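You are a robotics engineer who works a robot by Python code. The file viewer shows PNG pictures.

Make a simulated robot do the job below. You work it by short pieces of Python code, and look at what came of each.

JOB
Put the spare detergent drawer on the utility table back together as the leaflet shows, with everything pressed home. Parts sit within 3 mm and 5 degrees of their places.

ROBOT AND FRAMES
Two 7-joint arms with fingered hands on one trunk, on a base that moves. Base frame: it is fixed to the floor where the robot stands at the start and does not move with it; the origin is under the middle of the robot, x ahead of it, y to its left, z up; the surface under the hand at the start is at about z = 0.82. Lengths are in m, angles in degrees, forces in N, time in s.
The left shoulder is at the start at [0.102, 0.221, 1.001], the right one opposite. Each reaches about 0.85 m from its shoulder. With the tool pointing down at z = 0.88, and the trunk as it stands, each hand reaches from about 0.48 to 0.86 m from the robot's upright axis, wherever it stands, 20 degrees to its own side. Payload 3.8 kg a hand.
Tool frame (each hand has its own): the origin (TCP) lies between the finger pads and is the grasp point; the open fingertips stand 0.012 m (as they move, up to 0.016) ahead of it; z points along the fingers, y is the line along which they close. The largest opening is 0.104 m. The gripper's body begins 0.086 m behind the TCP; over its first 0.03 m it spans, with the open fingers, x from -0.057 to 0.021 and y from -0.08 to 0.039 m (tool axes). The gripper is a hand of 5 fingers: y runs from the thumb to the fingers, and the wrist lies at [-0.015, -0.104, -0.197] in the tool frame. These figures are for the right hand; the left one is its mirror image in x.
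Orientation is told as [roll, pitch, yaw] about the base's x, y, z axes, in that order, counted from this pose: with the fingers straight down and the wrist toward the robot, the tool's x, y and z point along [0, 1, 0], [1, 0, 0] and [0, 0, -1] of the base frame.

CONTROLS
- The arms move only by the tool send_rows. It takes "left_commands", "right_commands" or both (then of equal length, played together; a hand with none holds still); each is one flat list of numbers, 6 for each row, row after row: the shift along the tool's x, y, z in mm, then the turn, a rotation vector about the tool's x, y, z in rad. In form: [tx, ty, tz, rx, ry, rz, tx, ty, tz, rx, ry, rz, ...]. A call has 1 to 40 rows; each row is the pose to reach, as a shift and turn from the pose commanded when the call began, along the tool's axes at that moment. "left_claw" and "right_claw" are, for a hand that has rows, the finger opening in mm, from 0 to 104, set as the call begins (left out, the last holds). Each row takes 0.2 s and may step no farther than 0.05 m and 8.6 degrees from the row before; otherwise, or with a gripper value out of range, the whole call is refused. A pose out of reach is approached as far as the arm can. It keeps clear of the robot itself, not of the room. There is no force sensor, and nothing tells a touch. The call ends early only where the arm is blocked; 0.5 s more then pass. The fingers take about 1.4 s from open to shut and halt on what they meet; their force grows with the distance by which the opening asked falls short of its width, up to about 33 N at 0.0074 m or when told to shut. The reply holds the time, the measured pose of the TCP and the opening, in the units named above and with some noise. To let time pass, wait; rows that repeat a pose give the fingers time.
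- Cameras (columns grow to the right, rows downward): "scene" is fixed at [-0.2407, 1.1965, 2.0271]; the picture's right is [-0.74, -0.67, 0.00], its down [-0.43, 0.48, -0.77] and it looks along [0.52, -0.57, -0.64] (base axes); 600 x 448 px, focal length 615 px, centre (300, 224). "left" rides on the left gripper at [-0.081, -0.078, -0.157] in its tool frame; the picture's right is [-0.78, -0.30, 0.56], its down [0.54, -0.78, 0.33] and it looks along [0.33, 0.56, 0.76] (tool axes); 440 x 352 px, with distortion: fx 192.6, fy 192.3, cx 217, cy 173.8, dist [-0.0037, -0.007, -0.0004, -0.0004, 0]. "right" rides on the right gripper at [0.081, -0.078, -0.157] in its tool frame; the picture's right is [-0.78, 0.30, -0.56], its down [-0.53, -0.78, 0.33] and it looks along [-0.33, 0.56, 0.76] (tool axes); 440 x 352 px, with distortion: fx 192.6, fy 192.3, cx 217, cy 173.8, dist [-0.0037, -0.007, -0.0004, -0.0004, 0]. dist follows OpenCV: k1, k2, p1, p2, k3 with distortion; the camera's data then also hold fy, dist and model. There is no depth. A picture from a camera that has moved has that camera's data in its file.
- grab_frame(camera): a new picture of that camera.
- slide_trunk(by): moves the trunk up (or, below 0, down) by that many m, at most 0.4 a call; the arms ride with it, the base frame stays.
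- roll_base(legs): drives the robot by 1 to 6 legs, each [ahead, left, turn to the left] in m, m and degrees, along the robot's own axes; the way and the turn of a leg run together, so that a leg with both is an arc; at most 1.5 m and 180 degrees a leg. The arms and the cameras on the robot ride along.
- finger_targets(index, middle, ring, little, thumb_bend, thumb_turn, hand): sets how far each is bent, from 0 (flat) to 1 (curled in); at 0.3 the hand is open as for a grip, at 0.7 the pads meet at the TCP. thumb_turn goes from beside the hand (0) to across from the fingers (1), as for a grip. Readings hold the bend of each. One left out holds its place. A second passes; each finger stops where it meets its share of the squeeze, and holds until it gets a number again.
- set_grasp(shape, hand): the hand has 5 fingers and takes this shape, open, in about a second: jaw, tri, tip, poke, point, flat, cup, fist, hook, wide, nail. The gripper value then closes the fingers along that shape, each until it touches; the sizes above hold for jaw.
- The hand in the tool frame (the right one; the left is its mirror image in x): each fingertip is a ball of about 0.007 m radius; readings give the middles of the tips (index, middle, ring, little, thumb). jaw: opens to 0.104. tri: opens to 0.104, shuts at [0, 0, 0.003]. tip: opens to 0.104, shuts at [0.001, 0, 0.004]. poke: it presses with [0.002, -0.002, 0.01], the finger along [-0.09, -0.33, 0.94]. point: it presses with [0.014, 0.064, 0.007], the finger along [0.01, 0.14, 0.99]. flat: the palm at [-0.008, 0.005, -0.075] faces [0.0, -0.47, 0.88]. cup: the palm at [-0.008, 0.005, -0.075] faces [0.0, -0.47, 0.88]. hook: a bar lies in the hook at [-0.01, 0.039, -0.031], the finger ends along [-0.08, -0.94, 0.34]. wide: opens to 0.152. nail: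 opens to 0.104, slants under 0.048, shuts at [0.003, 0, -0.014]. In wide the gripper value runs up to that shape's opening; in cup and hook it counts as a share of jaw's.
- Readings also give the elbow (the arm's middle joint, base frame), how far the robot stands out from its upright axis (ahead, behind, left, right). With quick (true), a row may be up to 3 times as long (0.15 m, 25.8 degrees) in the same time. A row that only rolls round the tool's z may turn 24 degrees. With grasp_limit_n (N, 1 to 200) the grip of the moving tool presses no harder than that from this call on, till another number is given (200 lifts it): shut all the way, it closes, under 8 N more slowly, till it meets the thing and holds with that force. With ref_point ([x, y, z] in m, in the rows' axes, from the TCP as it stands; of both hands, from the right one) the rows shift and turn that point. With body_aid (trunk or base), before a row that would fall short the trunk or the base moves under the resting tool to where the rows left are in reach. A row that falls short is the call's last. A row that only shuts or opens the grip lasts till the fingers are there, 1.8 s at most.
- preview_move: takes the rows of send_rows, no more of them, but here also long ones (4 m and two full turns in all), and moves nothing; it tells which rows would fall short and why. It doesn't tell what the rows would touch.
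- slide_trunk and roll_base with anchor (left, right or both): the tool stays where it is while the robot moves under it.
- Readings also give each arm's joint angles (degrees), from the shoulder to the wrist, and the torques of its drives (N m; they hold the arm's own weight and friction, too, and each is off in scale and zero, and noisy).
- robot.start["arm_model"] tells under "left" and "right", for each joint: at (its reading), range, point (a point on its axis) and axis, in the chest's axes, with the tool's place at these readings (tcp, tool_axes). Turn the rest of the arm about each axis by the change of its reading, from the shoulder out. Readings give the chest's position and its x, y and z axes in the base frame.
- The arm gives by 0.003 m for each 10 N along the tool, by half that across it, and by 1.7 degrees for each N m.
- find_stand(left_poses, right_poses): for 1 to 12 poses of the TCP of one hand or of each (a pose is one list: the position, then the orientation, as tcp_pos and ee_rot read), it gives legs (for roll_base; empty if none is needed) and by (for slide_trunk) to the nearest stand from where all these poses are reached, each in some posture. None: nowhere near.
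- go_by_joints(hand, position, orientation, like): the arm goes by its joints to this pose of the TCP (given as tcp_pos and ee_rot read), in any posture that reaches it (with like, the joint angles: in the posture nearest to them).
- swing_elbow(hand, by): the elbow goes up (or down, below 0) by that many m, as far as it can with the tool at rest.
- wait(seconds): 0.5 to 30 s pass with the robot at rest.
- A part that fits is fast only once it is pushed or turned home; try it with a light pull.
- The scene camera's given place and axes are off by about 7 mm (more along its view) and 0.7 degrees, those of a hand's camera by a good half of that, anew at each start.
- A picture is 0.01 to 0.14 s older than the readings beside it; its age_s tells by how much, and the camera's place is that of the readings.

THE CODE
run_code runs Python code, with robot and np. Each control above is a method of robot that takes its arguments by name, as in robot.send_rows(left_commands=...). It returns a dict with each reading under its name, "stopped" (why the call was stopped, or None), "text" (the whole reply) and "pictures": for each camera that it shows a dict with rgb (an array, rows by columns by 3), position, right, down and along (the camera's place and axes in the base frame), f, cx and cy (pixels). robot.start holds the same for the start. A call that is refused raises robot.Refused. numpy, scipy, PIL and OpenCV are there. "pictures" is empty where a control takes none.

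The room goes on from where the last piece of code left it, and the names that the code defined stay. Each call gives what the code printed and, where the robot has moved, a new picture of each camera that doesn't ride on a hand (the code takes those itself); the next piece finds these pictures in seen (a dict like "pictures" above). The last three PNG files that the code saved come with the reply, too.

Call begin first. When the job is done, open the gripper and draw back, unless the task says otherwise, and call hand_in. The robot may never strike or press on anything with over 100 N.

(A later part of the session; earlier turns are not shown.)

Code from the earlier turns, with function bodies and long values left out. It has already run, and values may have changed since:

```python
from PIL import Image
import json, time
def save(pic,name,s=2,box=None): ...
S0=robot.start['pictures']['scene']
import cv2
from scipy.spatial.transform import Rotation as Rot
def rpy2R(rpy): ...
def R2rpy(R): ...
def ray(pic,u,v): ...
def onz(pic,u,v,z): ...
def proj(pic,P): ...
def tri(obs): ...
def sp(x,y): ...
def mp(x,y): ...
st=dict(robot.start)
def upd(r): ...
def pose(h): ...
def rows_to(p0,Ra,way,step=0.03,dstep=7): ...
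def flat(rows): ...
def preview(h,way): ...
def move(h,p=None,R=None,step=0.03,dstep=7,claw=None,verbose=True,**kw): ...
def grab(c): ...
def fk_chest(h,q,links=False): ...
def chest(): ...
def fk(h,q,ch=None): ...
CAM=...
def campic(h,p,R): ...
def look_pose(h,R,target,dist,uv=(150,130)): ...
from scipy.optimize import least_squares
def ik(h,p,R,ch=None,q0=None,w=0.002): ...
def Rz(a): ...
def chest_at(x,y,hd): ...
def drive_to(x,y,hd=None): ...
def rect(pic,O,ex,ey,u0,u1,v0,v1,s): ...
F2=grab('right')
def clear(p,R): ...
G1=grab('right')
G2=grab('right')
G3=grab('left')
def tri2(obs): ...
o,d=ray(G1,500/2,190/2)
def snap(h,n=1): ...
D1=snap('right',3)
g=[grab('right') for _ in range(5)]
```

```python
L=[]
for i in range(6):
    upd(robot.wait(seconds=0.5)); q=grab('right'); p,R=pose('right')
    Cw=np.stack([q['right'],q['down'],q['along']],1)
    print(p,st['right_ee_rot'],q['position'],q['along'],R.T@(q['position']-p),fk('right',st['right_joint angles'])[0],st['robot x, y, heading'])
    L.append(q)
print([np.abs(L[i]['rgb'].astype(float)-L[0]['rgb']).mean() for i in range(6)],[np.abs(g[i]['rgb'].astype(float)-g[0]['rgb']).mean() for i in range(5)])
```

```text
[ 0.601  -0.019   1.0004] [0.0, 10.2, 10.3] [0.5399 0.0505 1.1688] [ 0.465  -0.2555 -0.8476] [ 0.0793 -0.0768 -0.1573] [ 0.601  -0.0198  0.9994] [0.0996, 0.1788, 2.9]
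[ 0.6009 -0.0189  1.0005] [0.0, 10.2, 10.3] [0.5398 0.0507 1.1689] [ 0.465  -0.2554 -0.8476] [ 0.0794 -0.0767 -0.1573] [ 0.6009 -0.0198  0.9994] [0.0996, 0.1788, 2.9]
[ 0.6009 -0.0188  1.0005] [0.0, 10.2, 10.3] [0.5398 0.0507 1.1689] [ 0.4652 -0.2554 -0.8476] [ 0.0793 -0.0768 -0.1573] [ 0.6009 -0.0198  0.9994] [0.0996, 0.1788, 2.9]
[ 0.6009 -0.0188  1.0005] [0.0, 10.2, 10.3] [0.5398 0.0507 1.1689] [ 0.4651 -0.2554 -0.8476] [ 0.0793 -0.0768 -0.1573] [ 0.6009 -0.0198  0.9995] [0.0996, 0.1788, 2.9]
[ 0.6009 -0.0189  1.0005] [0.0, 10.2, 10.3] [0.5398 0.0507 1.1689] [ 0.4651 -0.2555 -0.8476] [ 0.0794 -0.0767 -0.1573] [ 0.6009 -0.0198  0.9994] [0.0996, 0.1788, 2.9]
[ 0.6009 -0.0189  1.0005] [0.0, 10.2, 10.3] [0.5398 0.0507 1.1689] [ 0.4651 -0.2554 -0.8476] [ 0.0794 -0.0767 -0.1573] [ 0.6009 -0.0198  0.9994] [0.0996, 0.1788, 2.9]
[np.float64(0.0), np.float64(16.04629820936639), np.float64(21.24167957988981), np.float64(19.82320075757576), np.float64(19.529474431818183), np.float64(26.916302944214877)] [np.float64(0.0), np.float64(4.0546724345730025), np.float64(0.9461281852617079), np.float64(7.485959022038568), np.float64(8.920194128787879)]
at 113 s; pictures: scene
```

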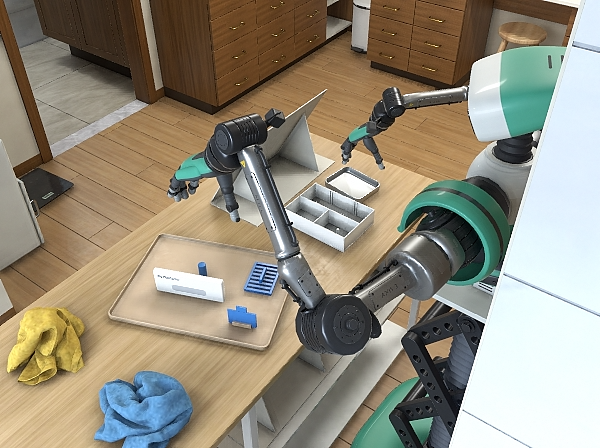

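```python
print([q['rgb'].mean().round(1) for q in g+L])
def snap(h,n=2,w=0.5):
    if w: upd(robot.wait(seconds=w))
    pics=[grab(h) for _ in range(n)]
    pic=dict(pics[-1])
    if n>1: pic['rgb']=np.mean([q['rgb'] for q in pics],0).round().astype(np.uint8)
    pic['hand']=h; pic['tcp']=pose(h); pic['q']=list(st[h+'_joint angles']); pic['fk']=fk(h,pic['q']); return pic
D1=snap('right',3)
DC=np.array([0.65,0.09,0.87])
plan=[]
for rpy,uv,d in [([0,15,45],(150,130),0.27),([0,25,0],(140,150),0.26),([15,10,-30],(150,120),0.29),([-15,0,30],(130,170),0.28)]:
    R=rpy2R(rpy);p=look_pose('right',R,DC,d,uv);plan.append((p,R));print(p,campic('right',p,R)['position'],ik('right',p,R))
print(preview('right',plan))
save(D1,'a.png',3)
```

```text
[np.float64(157.4), np.float64(161.4), np.float64(156.9), np.float64(149.9), np.float64(166.3), np.float64(172.6), np.float64(156.6), np.float64(151.4), np.float64(152.8), np.float64(153.1), np.float64(145.7)]
[ 0.6751 -0.0202  0.9505] [0.5933 0.0125 1.1224] (array([ 103.,   43., -125.,   86.,  -90.,   40., -172.]), 0.0361, 0.0)
[ 0.634  -0.0015  0.9537] [0.6296 0.0795 1.129 ] (array([  84.,   44.,  -96.,   84., -103.,   70., -135.]), 0.0, 37.0)
[0.5121 0.0324 0.9285] [0.4903 0.0883 1.1121] (array([  67.,   63.,  -93.,  128., -145.,   73.,  -65.]), 0.0, 16.0)
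[0.6507 0.0217 0.9892] [0.5237 0.0857 1.1199] (array([  91.,   53., -104.,  106., -130.,   51., -142.]), 0.0, 30.0)
right hand would fall short: row 2, 3 (row 2: joint 7 at its end (1 is at the shoulder); short by 0.029 m and 12.0 degrees; another posture of the arm reaches the last pose; with body_aid the robot looks for a place from which the rows are in reach)
right fingertips at the last pose, as now bent (base frame): [[0.698, 0.054, 0.984], [0.707, 0.04, 0.987], [0.715, 0.026, 0.994], [0.718, 0.017, 1.018], [0.599, -0.009, 0.987]]
at 113 s; pictures: scene, a.png
```

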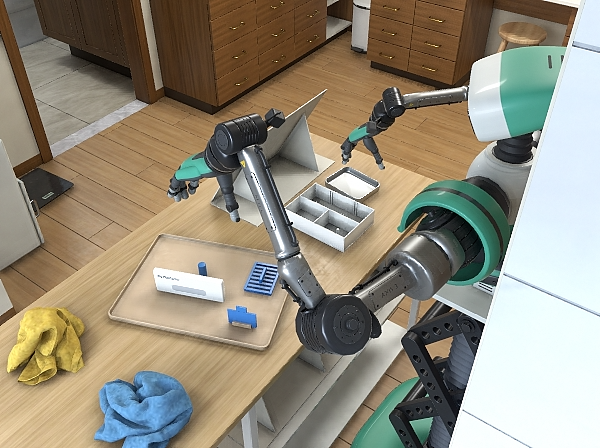

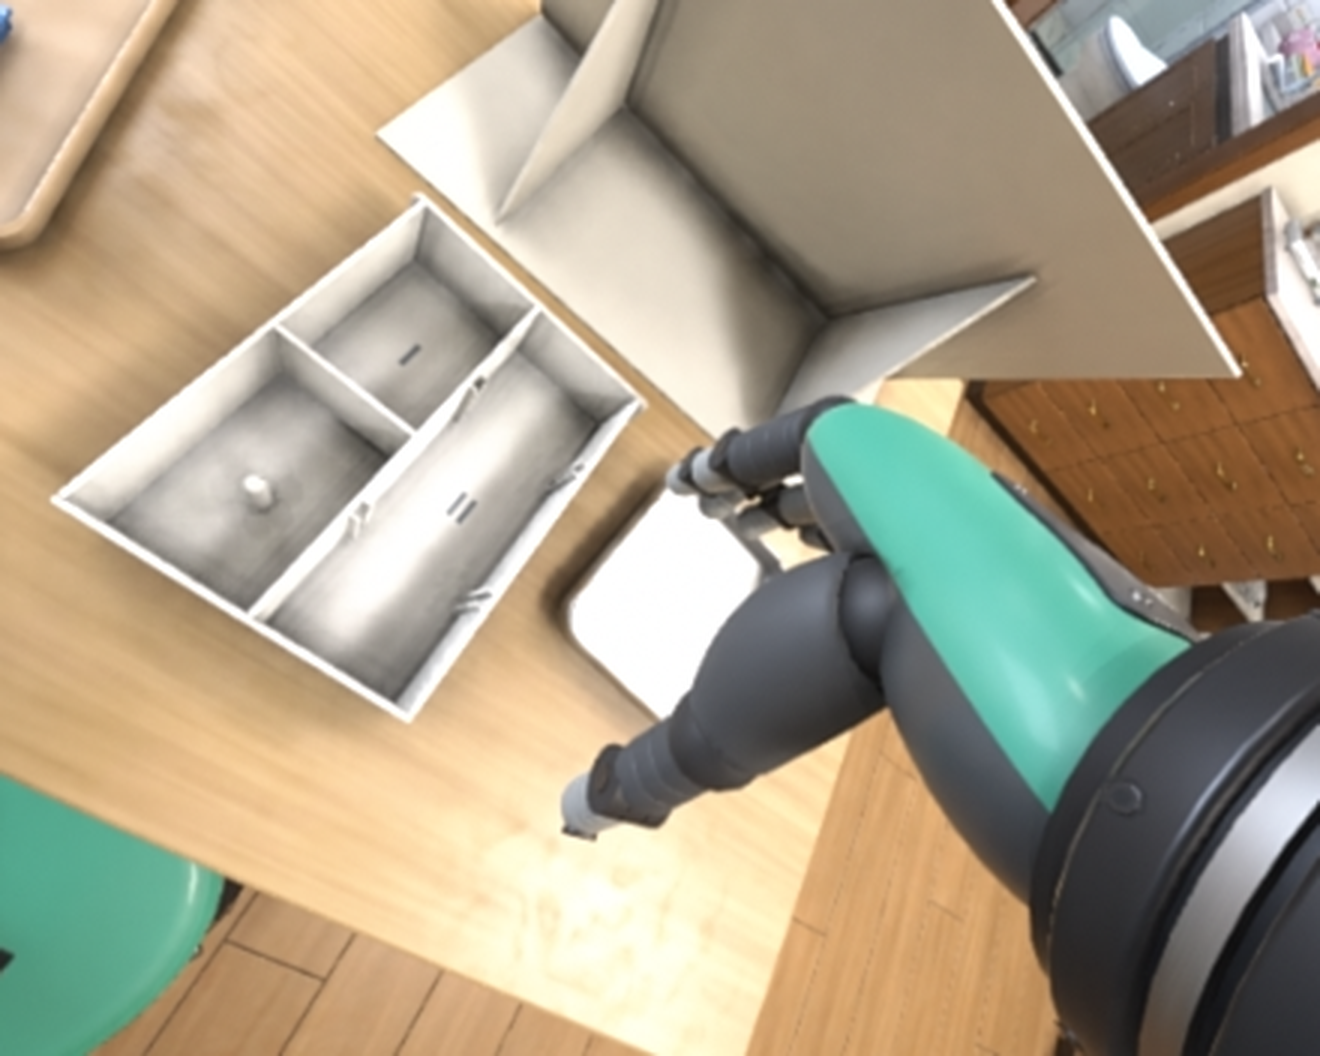

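```python
print(preview('right',plan[1:]))
DV=[D1]
for i,(p,R) in enumerate(plan[1:]):
    r=move('right',p+[0,0,0.01],R)
    DV.append(snap('right',3)); save(DV[-1],'abc'[i]+'.png',4,(0,20,300,280))
```

```text
every row is in reach
right fingertips at the last pose, as now bent (base frame): [[0.698, 0.054, 0.984], [0.707, 0.04, 0.987], [0.715, 0.026, 0.994], [0.718, 0.017, 1.018], [0.599, -0.009, 0.987]]
right at [ 0.6336 -0.002   0.9632] [ 0.2 25.1 -0.3] err mm [-0.3609 -0.5069 -0.533 ] deg 0.44 open 0.0981
right at [0.5108 0.0304 0.9383] [ 14.8   9.8 -29.9] err mm [-1.265  -1.9581 -0.225 ] deg 0.31 open 0.0981
right at [0.6533 0.0215 1.0011] [-14.8   0.   30.1] err mm [ 2.5946 -0.2416  1.9174] deg 0.22 open 0.0981
at 120 s; pictures: scene, a.png, b.png, c.png
```

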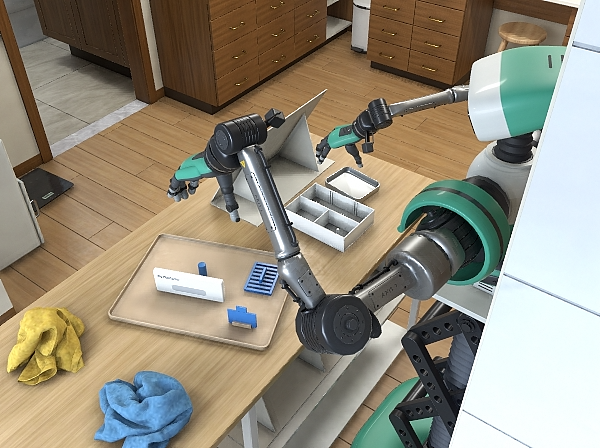

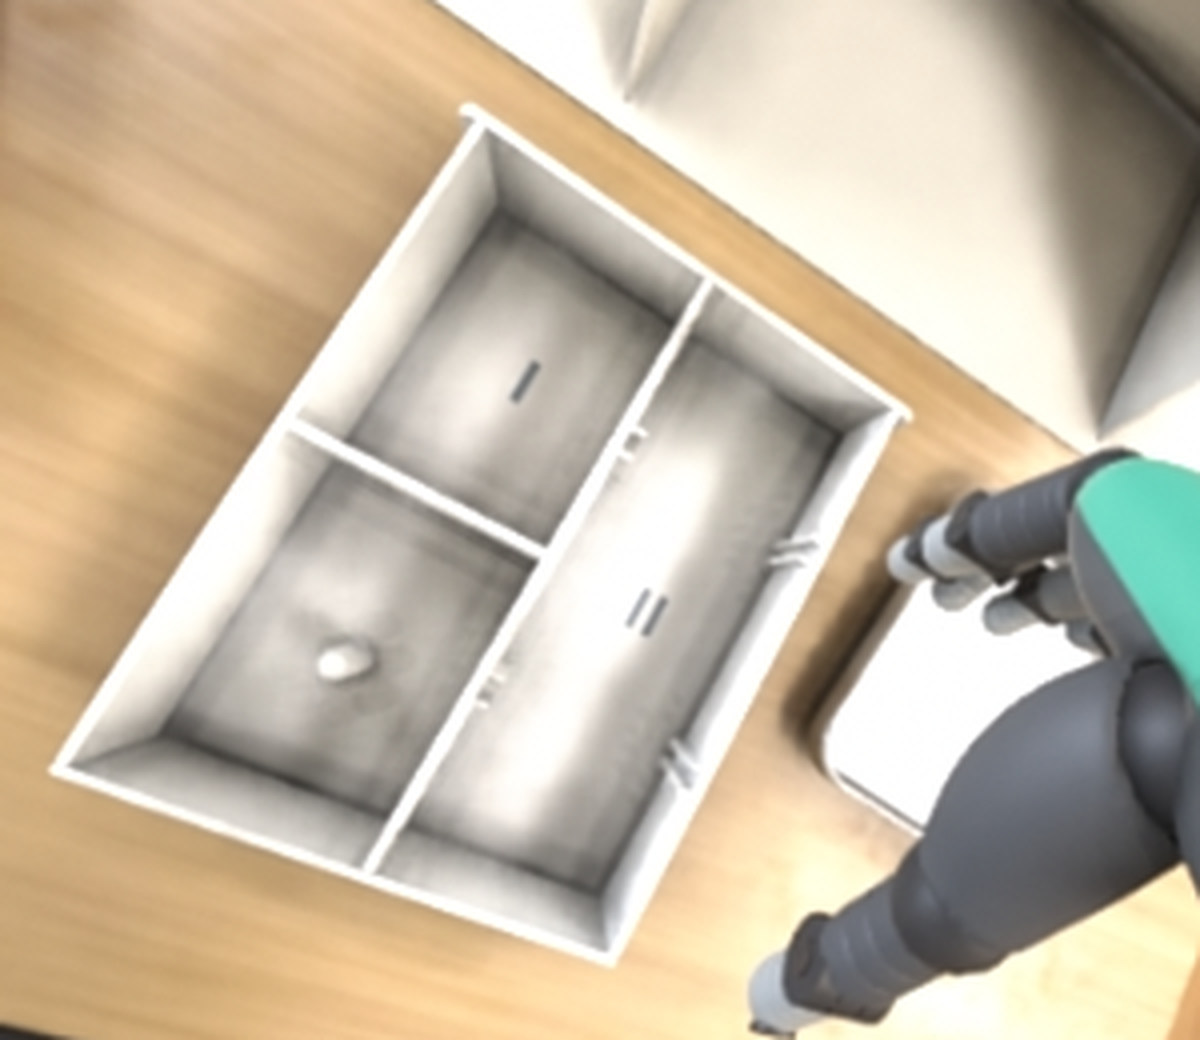

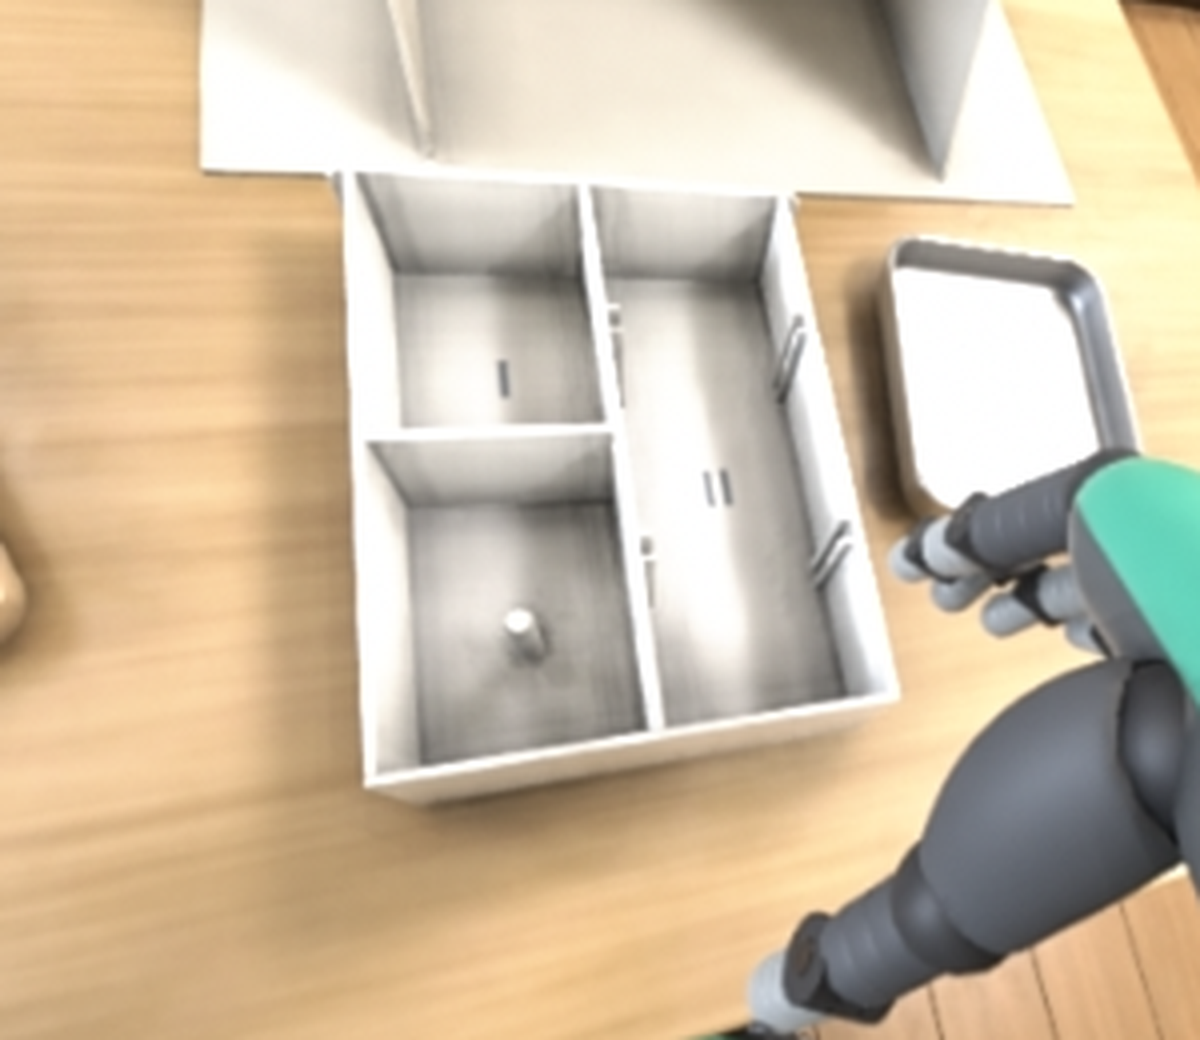

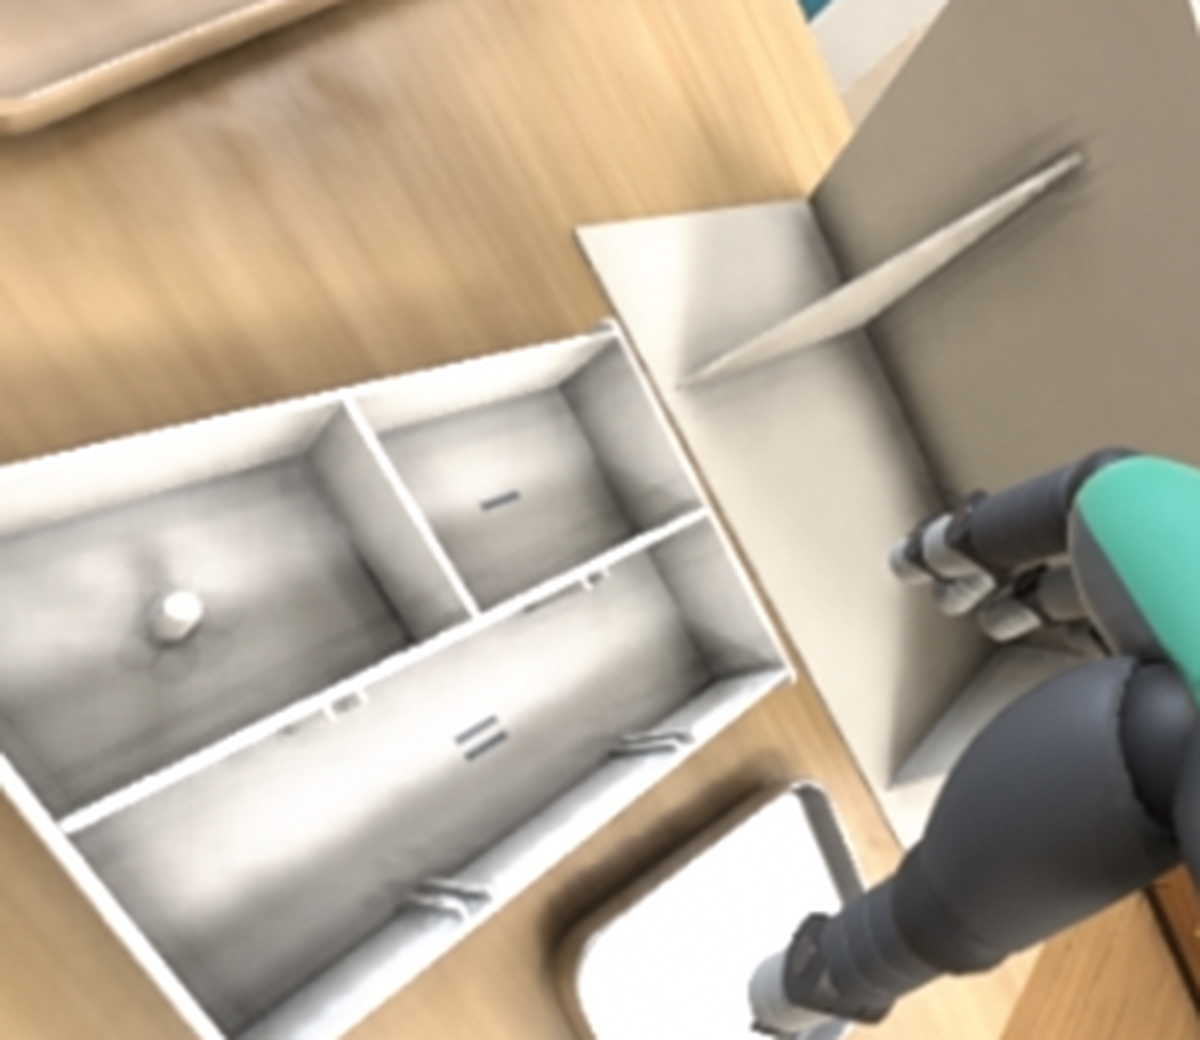

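```python
def px(X,Y,s,x0=0,y0=0): return (X/s+x0-0.5,Y/s+y0-0.5)
ob={}
for i,(s,y0,d) in enumerate([(3,0,dict(RL=(52,498),RR=(409,723),I=(410,354),II=(461,508),post=(253,484),mc=(417,437),mr=(255,618),cl=(277,323),mf=(538,306),sc=(376,133))),
 (4,20,dict(RL=(50,770),RR=(613,967),I=(525,382),II=(647,612),post=(333,663),mc=(549,556),mr=(369,877),cl=(286,420),mf=(711,279))),
 (4,20,dict(RL=(364,787),RR=(901,697),I=(504,378),II=(718,488),post=(518,622),mc=(619,428),mr=(657,734),cl=(359,436),mf=(585,181),sc=(201,170))),
 (4,20,dict(I=(501,501),II=(482,738),post=(182,606),mc=(478,618),mr=(58,829),cl=(346,393),mf=(711,512),sc=(575,228)))]):
    for k,(X,Y) in d.items(): ob.setdefault(k,[]).append((i,)+px(X,Y,s,0,y0))
def orth(M):
    U,_,Vt=np.linalg.svd(M); return U@Vt
def base_cam(pic,src):
    if src=='pic': return np.array(pic['position']),orth(np.stack([pic['right'],pic['down'],pic['along']],1))
    p,R=pic[src]; c,C=CAM[pic['hand']]; return p+R@c,orth(R)@C
def adj(pic,x,src='pic'):
    o,W=base_cam(pic,src); o=o+W@x[:3]; W=W@Rot.from_rotvec(x[3:6]).as_matrix()
    q=dict(pic); q.update(position=o,right=W[:,0],down=W[:,1],along=W[:,2]); return q
def ba(V,ob,src,prior=1):
    ks=list(ob); P0=np.array([tri([(V[i],u,v) for i,u,v in ob[k]])[0] for k in ks])
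    def f(z):
        A=[adj(v,z[:6],src) for v in V]; P=z[6:].reshape(-1,3)
        e=[proj(A[i],P[j])[0]-(u,v) for j,k in enumerate(ks) for i,u,v in ob[k]]
        return np.r_[np.ravel(e),prior*z[:3]/0.003*0.4,prior*z[3:6]/0.006*0.4]
    s=least_squares(f,np.r_[np.zeros(6),P0.ravel()],x_scale=0.001)
    print(src,'rms',np.sqrt(np.mean(s.fun[:-6]**2)).round(3),'t mm',s.x[:3]*1000,'r deg',np.degrees(s.x[3:6]))
    return s.x[:6],dict(zip(ks,s.x[6:].reshape(-1,3)))
for src in('tcp','fk','pic'):
    X,PT=ba(DV,ob,src)
for k in PT: print(k,PT[k])
for v in DV: print(v['tcp'][1].T@(v['position']-v['tcp'][0]), v['fk'][1].T@(v['position']-v['fk'][0]))
```

```text
tcp rms 0.449 t mm [-5.2643  2.0041  2.8733] r deg [-0.6909 -0.2393  0.4752]
fk rms 0.387 t mm [-2.6414  3.2409 -0.7863] r deg [-0.3532 -0.3553  0.1248]
pic rms 0.419 t mm [-2.6866  2.6315  2.6415] r deg [-0.0719 -0.4036 -0.3306]
RL [0.5235 0.158  0.8749]
RR [0.5354 0.0005 0.877 ]
I [0.6883 0.13   0.8262]
II [0.6403 0.0484 0.8249]
post [0.5755 0.1219 0.8543]
mc [0.6375 0.0879 0.874 ]
mr [0.5315 0.079  0.874 ]
cl [0.6319 0.1644 0.8753]
mf [0.7429 0.0954 0.8765]
sc [0.7839 0.243  0.8215]
[ 0.0794 -0.0767 -0.1573] [ 0.0803 -0.0764 -0.1585]
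[ 0.0808 -0.0767 -0.1591] [ 0.0812 -0.0777 -0.1596]
[ 0.0821 -0.0781 -0.1578] [ 0.0821 -0.0768 -0.1584]
[ 0.0807 -0.0762 -0.1573] [ 0.0806 -0.0769 -0.1566]
at 120 s; pictures: none, as the robot has not moved
```

```python
XC={'right':np.array([-0.003,0.0027,0.001,*np.radians([-0.3,-0.35,0.1])]),'left':np.zeros(6)}
def ikall(h,p,R,ch=None):
    out=[]
    seeds=[[90,45,-90,90,-110,70,-120],[90,45,-90,90,70,-70,60],[50,50,-20,90,-80,100,-20],[50,50,-20,90,100,-100,160],[50,50,-20,90,100,-100,-160]] if h=='right' else \
          [[48,83,3,100,85,-100,11],[90,45,90,90,110,-70,120],[90,45,90,90,-70,70,-60],[48,83,3,100,-95,100,-160],[48,83,3,100,-95,100,160]]
    for s in seeds:
        q,e,m=ik(h,np.array(p),R,ch,s)
        if e<0.002 and not any(np.abs(q-o[0]).max()<15 for o in out): out.append((q,m))
    return [(list(map(int,q)),m) for q,m in out]
t=time.time()
for yaw in(-60,-30,5,30,60,95,120):
    print('right drawer',yaw,ikall('right',[0.6,0.08,0.88],rpy2R([0,0,yaw])))
for yaw in(0,30,60,90,120):
    print('right tray',yaw,ikall('right',[0.58,0.4,0.86],rpy2R([0,0,yaw])))
for yaw in(-120,-90,-60,-30,0,30,60):
    print('left tray',yaw,ikall('left',[0.6,0.5,0.86],rpy2R([0,0,yaw])))
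print(time.time()-t)
```

```text
right drawer -60 [([87, 19, -118, 86, -120, 87, -41], 28.0), ([73, 23, -99, 86, 45, -97, 132], 18.0)]
right drawer -30 [([84, 30, -115, 98, -138, 77, -62], 26.0), ([56, 34, -81, 98, 23, -89, 100], 26.0)]
right drawer 5 [([72, 45, -101, 104, -150, 58, -100], 14.0), ([42, 42, -65, 104, 22, -67, 60], 40.0)]
right drawer 30 [([72, 49, -99, 102, -137, 40, -133], 27.0), ([43, 46, -64, 102, 40, -51, 29], 42.0)]
right drawer 60 [([44, 44, -59, 92, 71, -50, -23], 52.0), ([27, 32, -33, 92, -122, 65, 149], 23.0)]
right drawer 95 [([54, 37, -66, 74, 97, -66, -70], 49.0), ([60, 39, -74, 74, -77, 62, 109], 53.0)]
right drawer 120 [([61, 28, -70, 58, 102, -82, -96], 33.0), ([68, 29, -83, 58, -67, 76, 82], 39.0)]
right tray 0 [([71, -20, -107, 48, -139, 65, -89], 3.0), ([58, -18, -86, 48, 18, -71, 81], 5.0)]
right tray 30 [([73, -9, -106, 59, -136, 48, -115], 14.0), ([57, -8, -83, 59, 27, -55, 51], 15.0)]
right tray 60 [([74, -6, -106, 55, -106, 32, -166], 6.0), ([59, -5, -81, 55, 54, -44, 5], 18.0), ([45, -11, -56, 55, -145, 53, 172], 0.0)]
right tray 90 [([63, -15, -77, 31, 88, -51, -55], 8.0), ([65, -15, -85, 31, -83, 48, 125], 8.0)]
right tray 120 []
left tray -120 [([67, 21, -60, 13, 92, -97, -135], 11.0), ([72, 8, 103, 13, 105, 99, 33], 11.0), ([69, 21, -83, 13, -67, 95, 45], 11.0)]
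left tray -90 [([52, 40, -54, 50, 100, -80, -97], 35.0), ([82, -5, 120, 50, 102, 89, 37], 18.0), ([62, 44, -76, 50, -63, 73, 80], 42.0)]
left tray -60 [([35, 47, -37, 71, 89, -63, -64], 52.0), ([90, -10, 130, 71, 109, 75, 45], 13.0), ([55, 56, -72, 71, -69, 50, 113], 59.0)]
left tray -30 [([25, 52, -34, 87, 68, -48, -20], 57.0), ([99, -13, 140, 87, 121, 57, 53], 7.0), ([15, 33, -8, 87, -127, 64, 149], 23.0)]
left tray 0 [([24, 54, -40, 96, 36, -50, 33], 48.0), ([14, 43, -22, 96, 32, -57, 21], 48.0), ([61, 64, -88, 96, -140, 38, -126], 24.0), ([9, 12, 6, 96, -164, 68, 172], 0.0)]
left tray 30 [([30, 50, -48, 98, 19, -69, 71], 46.0), ([68, 57, -97, 98, -149, 60, -88], 15.0)]
left tray 60 [([18, 17, -16, 91, -15, -90, 69], 25.0), ([78, 46, -109, 91, -138, 77, -61], 26.0)]
12.38655686378479
at 120 s; pictures: none, as the robot has not moved
```

```python
move('right',[0.52,-0.05,1.15],rpy2R([0,0,30]))
sol=ikall('right',[0.52,0.0,1.15],rpy2R([0,0,45]));print(sol,st['right_joint angles'])
```

```text
right at [ 0.5178 -0.0482  1.15  ] [ 0.  -0.1 30. ] err mm [-2.2  1.8  0. ] deg 0.1 open 0.0981
[([75, 77, -60, 126, 91, -67, 7], 18.0), ([-6, 138, 6, 126, -35, 25, 157], 9.0)] [92.0, 86.5, -77.1, 129.6, -92.6, 64.6, -161.9]
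at 122 s; pictures: scene
```

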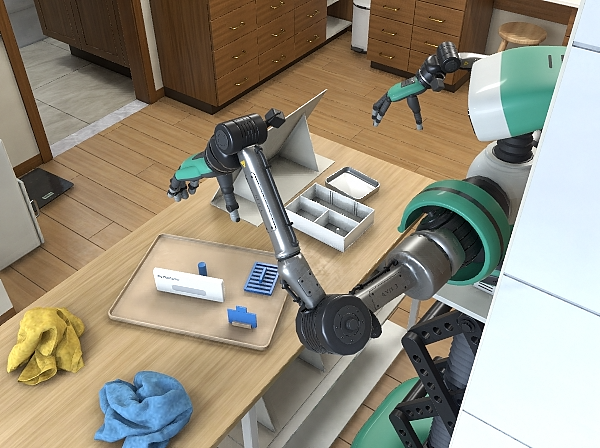

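```python
move('right',[0.54,0.0,1.17],rpy2R([0,0,30]))
try:
    r=upd(robot.go_by_joints(hand='right',position=[0.54,0.05,1.17],orientation=[0,0,45],like=[75,70,-60,120,91,-67,7]))
    print(r['text'])
except robot.Refused as e: print('refused',e)
```

```text
right at [0.5425 0.0021 1.1691] [-0.1  0.3 30.1] err mm [ 2.5  2.1 -0.9] deg 0.33 open 0.0981
t: 128.3
left_tcp_pos: [0.4578, 0.6563, 1.3298]
left_ee_rot: [0.0, -0.1, 2.7]
left_opening: 0.1038
left_shape: jaw
left_bend: [0.3, 0.3, 0.3, 0.3, 0.3, 0.97]
left_fingertips: [[-0.0058, 0.0581, 0.0025], [0.0114, 0.0592, 0.0038], [0.0282, 0.0596, -0.0005], [0.0434, 0.0568, -0.0188], [-0.0001, -0.0589, 0.0017]]
left_joint angles: [45.3, 83.0, 5.4, 102.1, 85.7, -103.1, 11.7]
left_joint torques: [5.6, 7.69, 6.28, 0.51, -0.02, 0.85, -0.05]
left_elbow: [0.1385, 0.6939, 1.2774]
right_tcp_pos: [0.5417, 0.0497, 1.1699]
right_ee_rot: [0.3, -0.1, 44.9]
right_opening: 0.0981
right_shape: jaw
right_bend: [0.3, 0.3, 0.3, 0.3, 0.34, 0.97]
right_fingertips: [[0.0055, 0.0581, 0.0037], [-0.0109, 0.0591, 0.0045], [-0.0282, 0.0594, 0.0007], [-0.043, 0.0573, -0.0192], [0.0001, -0.059, 0.0011]]
right_joint angles: [76.7, 63.7, -57.9, 121.2, 85.4, -73.3, 14.1]
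right_joint torques: [10.5, 0.46, 7.4, -0.39, 0.05, 0.67, 0.03]
right_elbow: [0.2951, -0.2865, 1.2565]
trunk travel left (down, up): [-0.35, 0.106]
robot x, y, heading: [0.0996, 0.1788, 2.9]
stands out: [0.514, 0.33, 0.572, 0.546]
chest position: [0.0811, 0.1784, 1.2812]
chest axes: [[0.9984, 0.0488, -0.0302], [-0.0488, 0.9988, 0.0], [0.0302, 0.0015, 0.9995]]
at 128 s; pictures: scene
```

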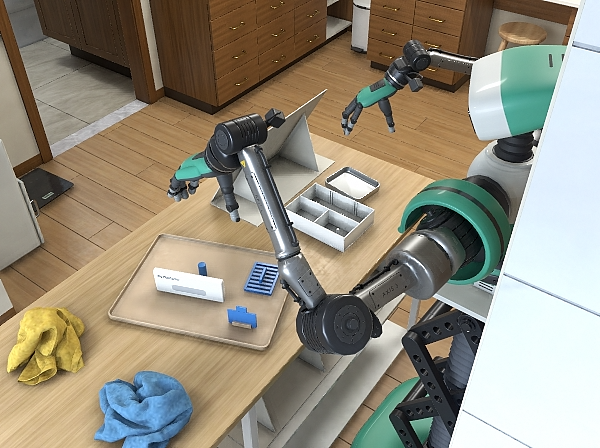

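```python
R=rpy2R([0,5,95]);p=look_pose('right',R,DC,0.29,(150,130));print(p)
tv=[(p,R),(np.array([0.62,0.3,1.0]),rpy2R([0,-10,75])),(np.array([0.58,0.42,1.0]),rpy2R([0,0,55]))]
print(preview('right',tv))
```

```text
[0.7537 0.0153 0.956 ]
right hand would fall short: row 4, 5 (row 4: the arm is stretched; short by 0.029 m and 5.0 degrees; another posture of the arm reaches the last pose; with body_aid the robot looks for a place from which the rows are in reach)
right fingertips at the last pose, as now bent (base frame): [[0.606, 0.471, 0.995], [0.621, 0.462, 0.994], [0.635, 0.452, 0.997], [0.646, 0.442, 1.017], [0.544, 0.371, 0.998]]
at 128 s; pictures: scene
```

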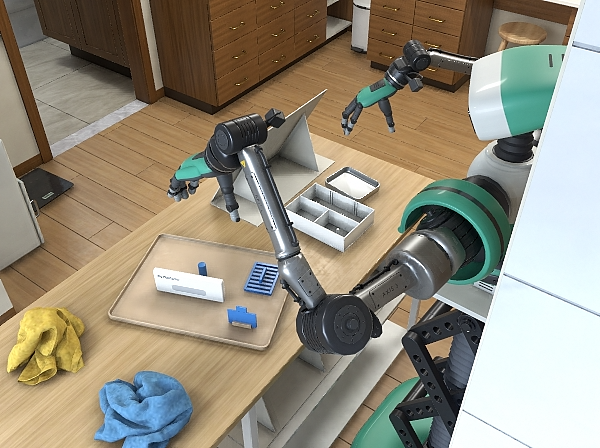

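```python
tv[0]=(np.array([0.68,0.02,0.975]),rpy2R([0,0,90]))
t=preview('right',tv);print(t)
if 'every row' in t:
    move('right',*tv[0]); DV.append(snap('right',3)); save(DV[-1],'a.png',4,(0,0,300,260))
    TV=[]
    move('right',*tv[1]); TV.append(snap('right',3)); save(TV[-1],'b.png',3)
    move('right',*tv[2]); TV.append(snap('right',3)); save(TV[-1],'c.png',3)
```

```text
every row is in reach
right fingertips at the last pose, as now bent (base frame): [[0.606, 0.471, 0.995], [0.621, 0.462, 0.994], [0.635, 0.452, 0.997], [0.646, 0.442, 1.017], [0.544, 0.371, 0.998]]
right at [0.6809 0.0199 0.9756] [-0.3  0.4 90.2] err mm [ 0.9 -0.1  0.6] deg 0.54 open 0.0981
right at [0.6188 0.3006 1.0023] [ 0.2 -9.8 75.1] err mm [-1.2  0.6  2.3] deg 0.31 open 0.0981
right at [0.5765 0.4194 0.9986] [ 0.  -0.3 54.6] err mm [-3.5 -0.6 -1.4] deg 0.5 open 0.0981
at 137 s; pictures: scene, a.png, b.png, c.png
```

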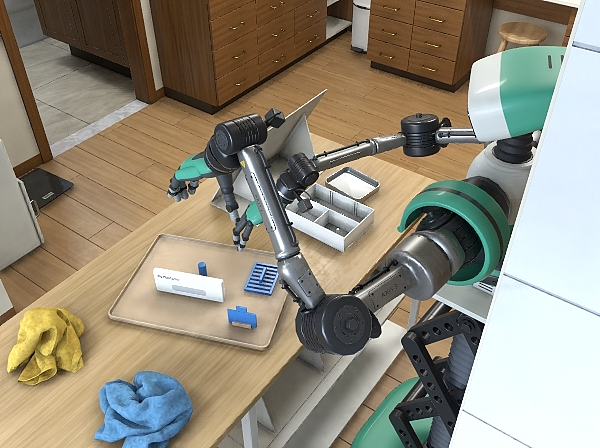

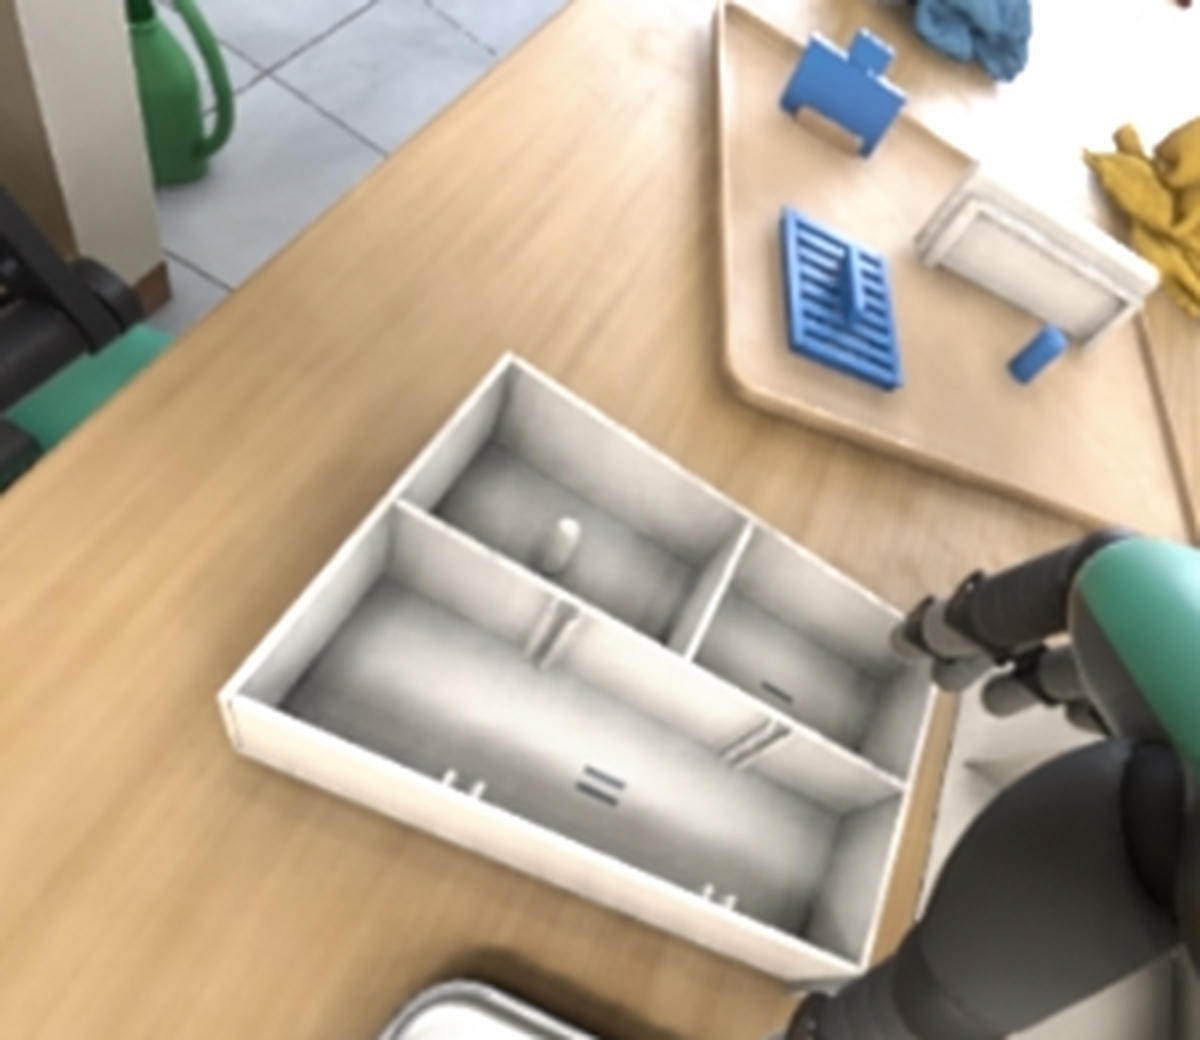

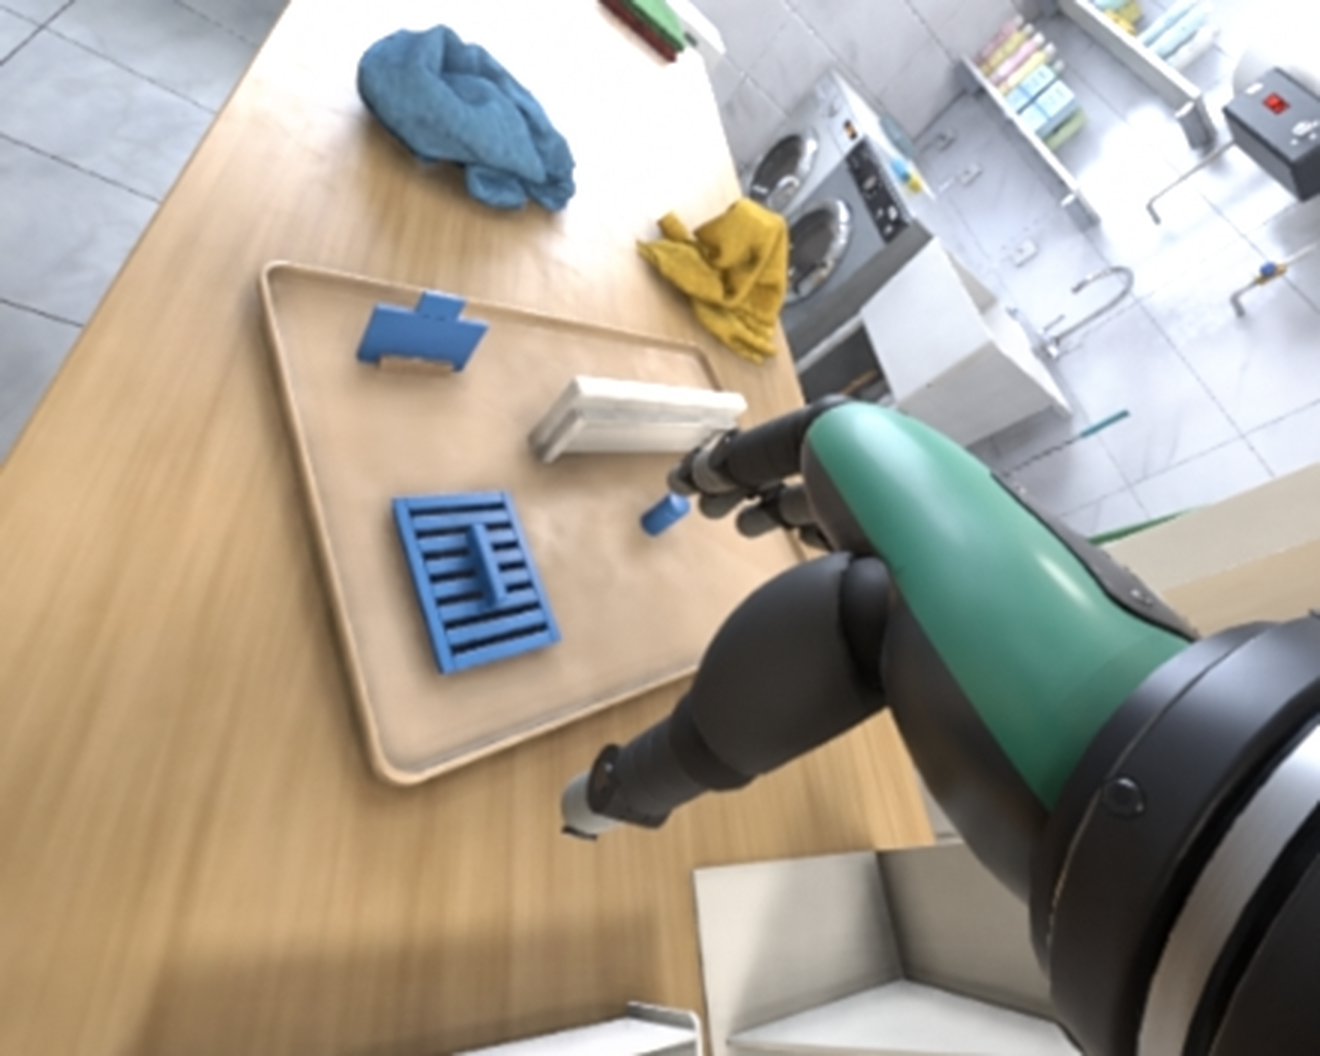

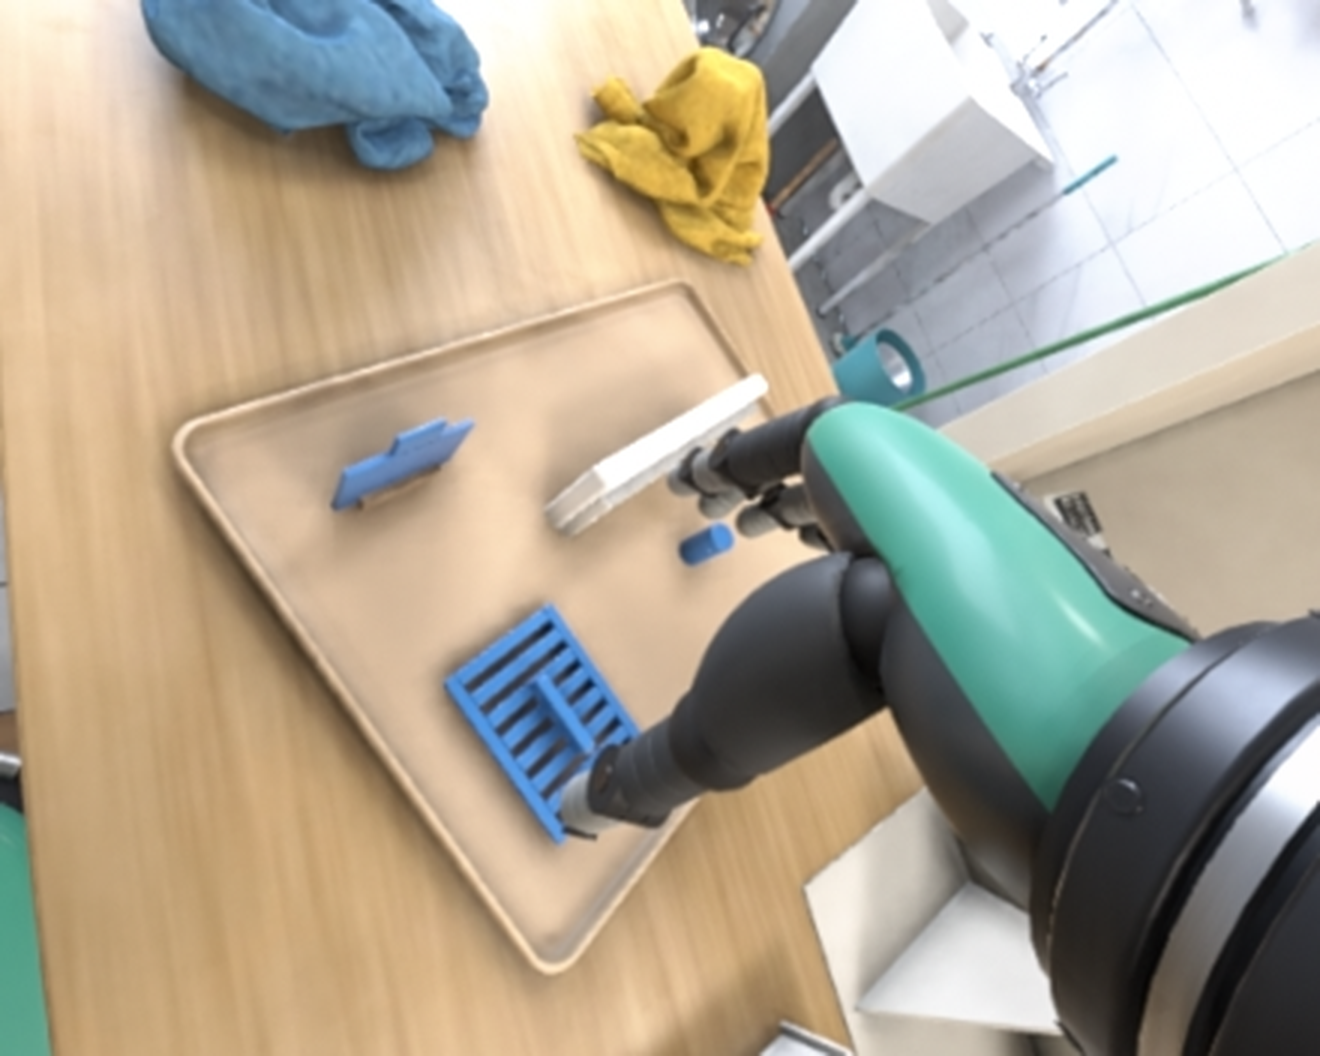

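```python
def crops(items,name,s=8,grid=True):
    ims=[]
    for pic,box in items:
        im=Image.fromarray(pic['rgb']).crop(box); im=np.array(im.resize((im.width*s,im.height*s),Image.BICUBIC))
        if grid:
            for u in range(box[0],box[2]):
                if u%10==0:
                    X=int((u-box[0]+0.5)*s); cv2.line(im,(X,0),(X,10),(255,0,0),1); cv2.putText(im,str(u),(X+2,20),0,0.4,(255,0,0))
            for v in range(box[1],box[3]):
                if v%10==0:
                    Y=int((v-box[1]+0.5)*s); cv2.line(im,(0,Y),(10,Y),(255,0,0),1); cv2.putText(im,str(v),(12,Y+4),0,0.4,(255,0,0))
        ims.append(im)
    Hh=max(i.shape[0] for i in ims)
    Image.fromarray(np.hstack([np.pad(i,((0,Hh-i.shape[0]),(0,0),(0,0))) for i in ims])).save(name)
PC=np.array([0.73,0.55,0.86])
best=[]
for rpy in ([0,-25,85],[0,-30,70],[10,-20,70],[-10,-25,75]):
    R=rpy2R(rpy);p=look_pose('right',R,PC,0.36,(170,120));print(rpy,p,campic('right',p,R)['position'],ik('right',p,R))
```

```text
[0, -25, 85] [0.796  0.3515 0.8967] [0.7034 0.222  1.006 ] (array([ 67., -11., -66.,  11., 126., -40., -97.]), 0.0864, 9.0)
[0, -30, 70] [0.7415 0.3389 0.8798] [0.6155 0.2293 0.9768] (array([  63.,  -11.,  -68.,   11.,  139.,  -37., -100.]), 0.0256, 9.0)
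[10, -20, 70] [0.7631 0.3437 0.8981] [0.6689 0.2386 1.0299] (array([ 68., -11., -67.,  11., 121., -40., -78.]), 0.0558, 9.0)
[-10, -25, 75] [0.7387 0.3433 0.9082] [0.6017 0.2454 1.0026] (array([ 65., -13., -57.,  12., 116., -36., -95.]), 0.0057, 10.0)
at 137 s; pictures: none, as the robot has not moved
```

```python
tv3=(np.array([0.69,0.36,0.925]),rpy2R([-10,-25,80]))
t=preview('right',[tv3]);print(t)
if 'every row' in t:
    move('right',*tv3); TV.append(snap('right',3)); save(TV[-1],'a.png',3)
crops([(DV[4],(190,0,300,105))],'b.png',10)
crops([(TV[0],(110,90,255,230))],'c.png',8)
```

```text
every row is in reach
right fingertips at the last pose, as now bent (base frame): [[0.697, 0.414, 0.946], [0.714, 0.412, 0.948], [0.729, 0.406, 0.954], [0.738, 0.394, 0.973], [0.684, 0.308, 0.9]]
right at [0.6924 0.3601 0.9259] [ -9.7 -24.9  79.9] err mm [2.4 0.1 0.9] deg 0.29 open 0.0981
at 139 s; pictures: scene, a.png, b.png, c.png
```

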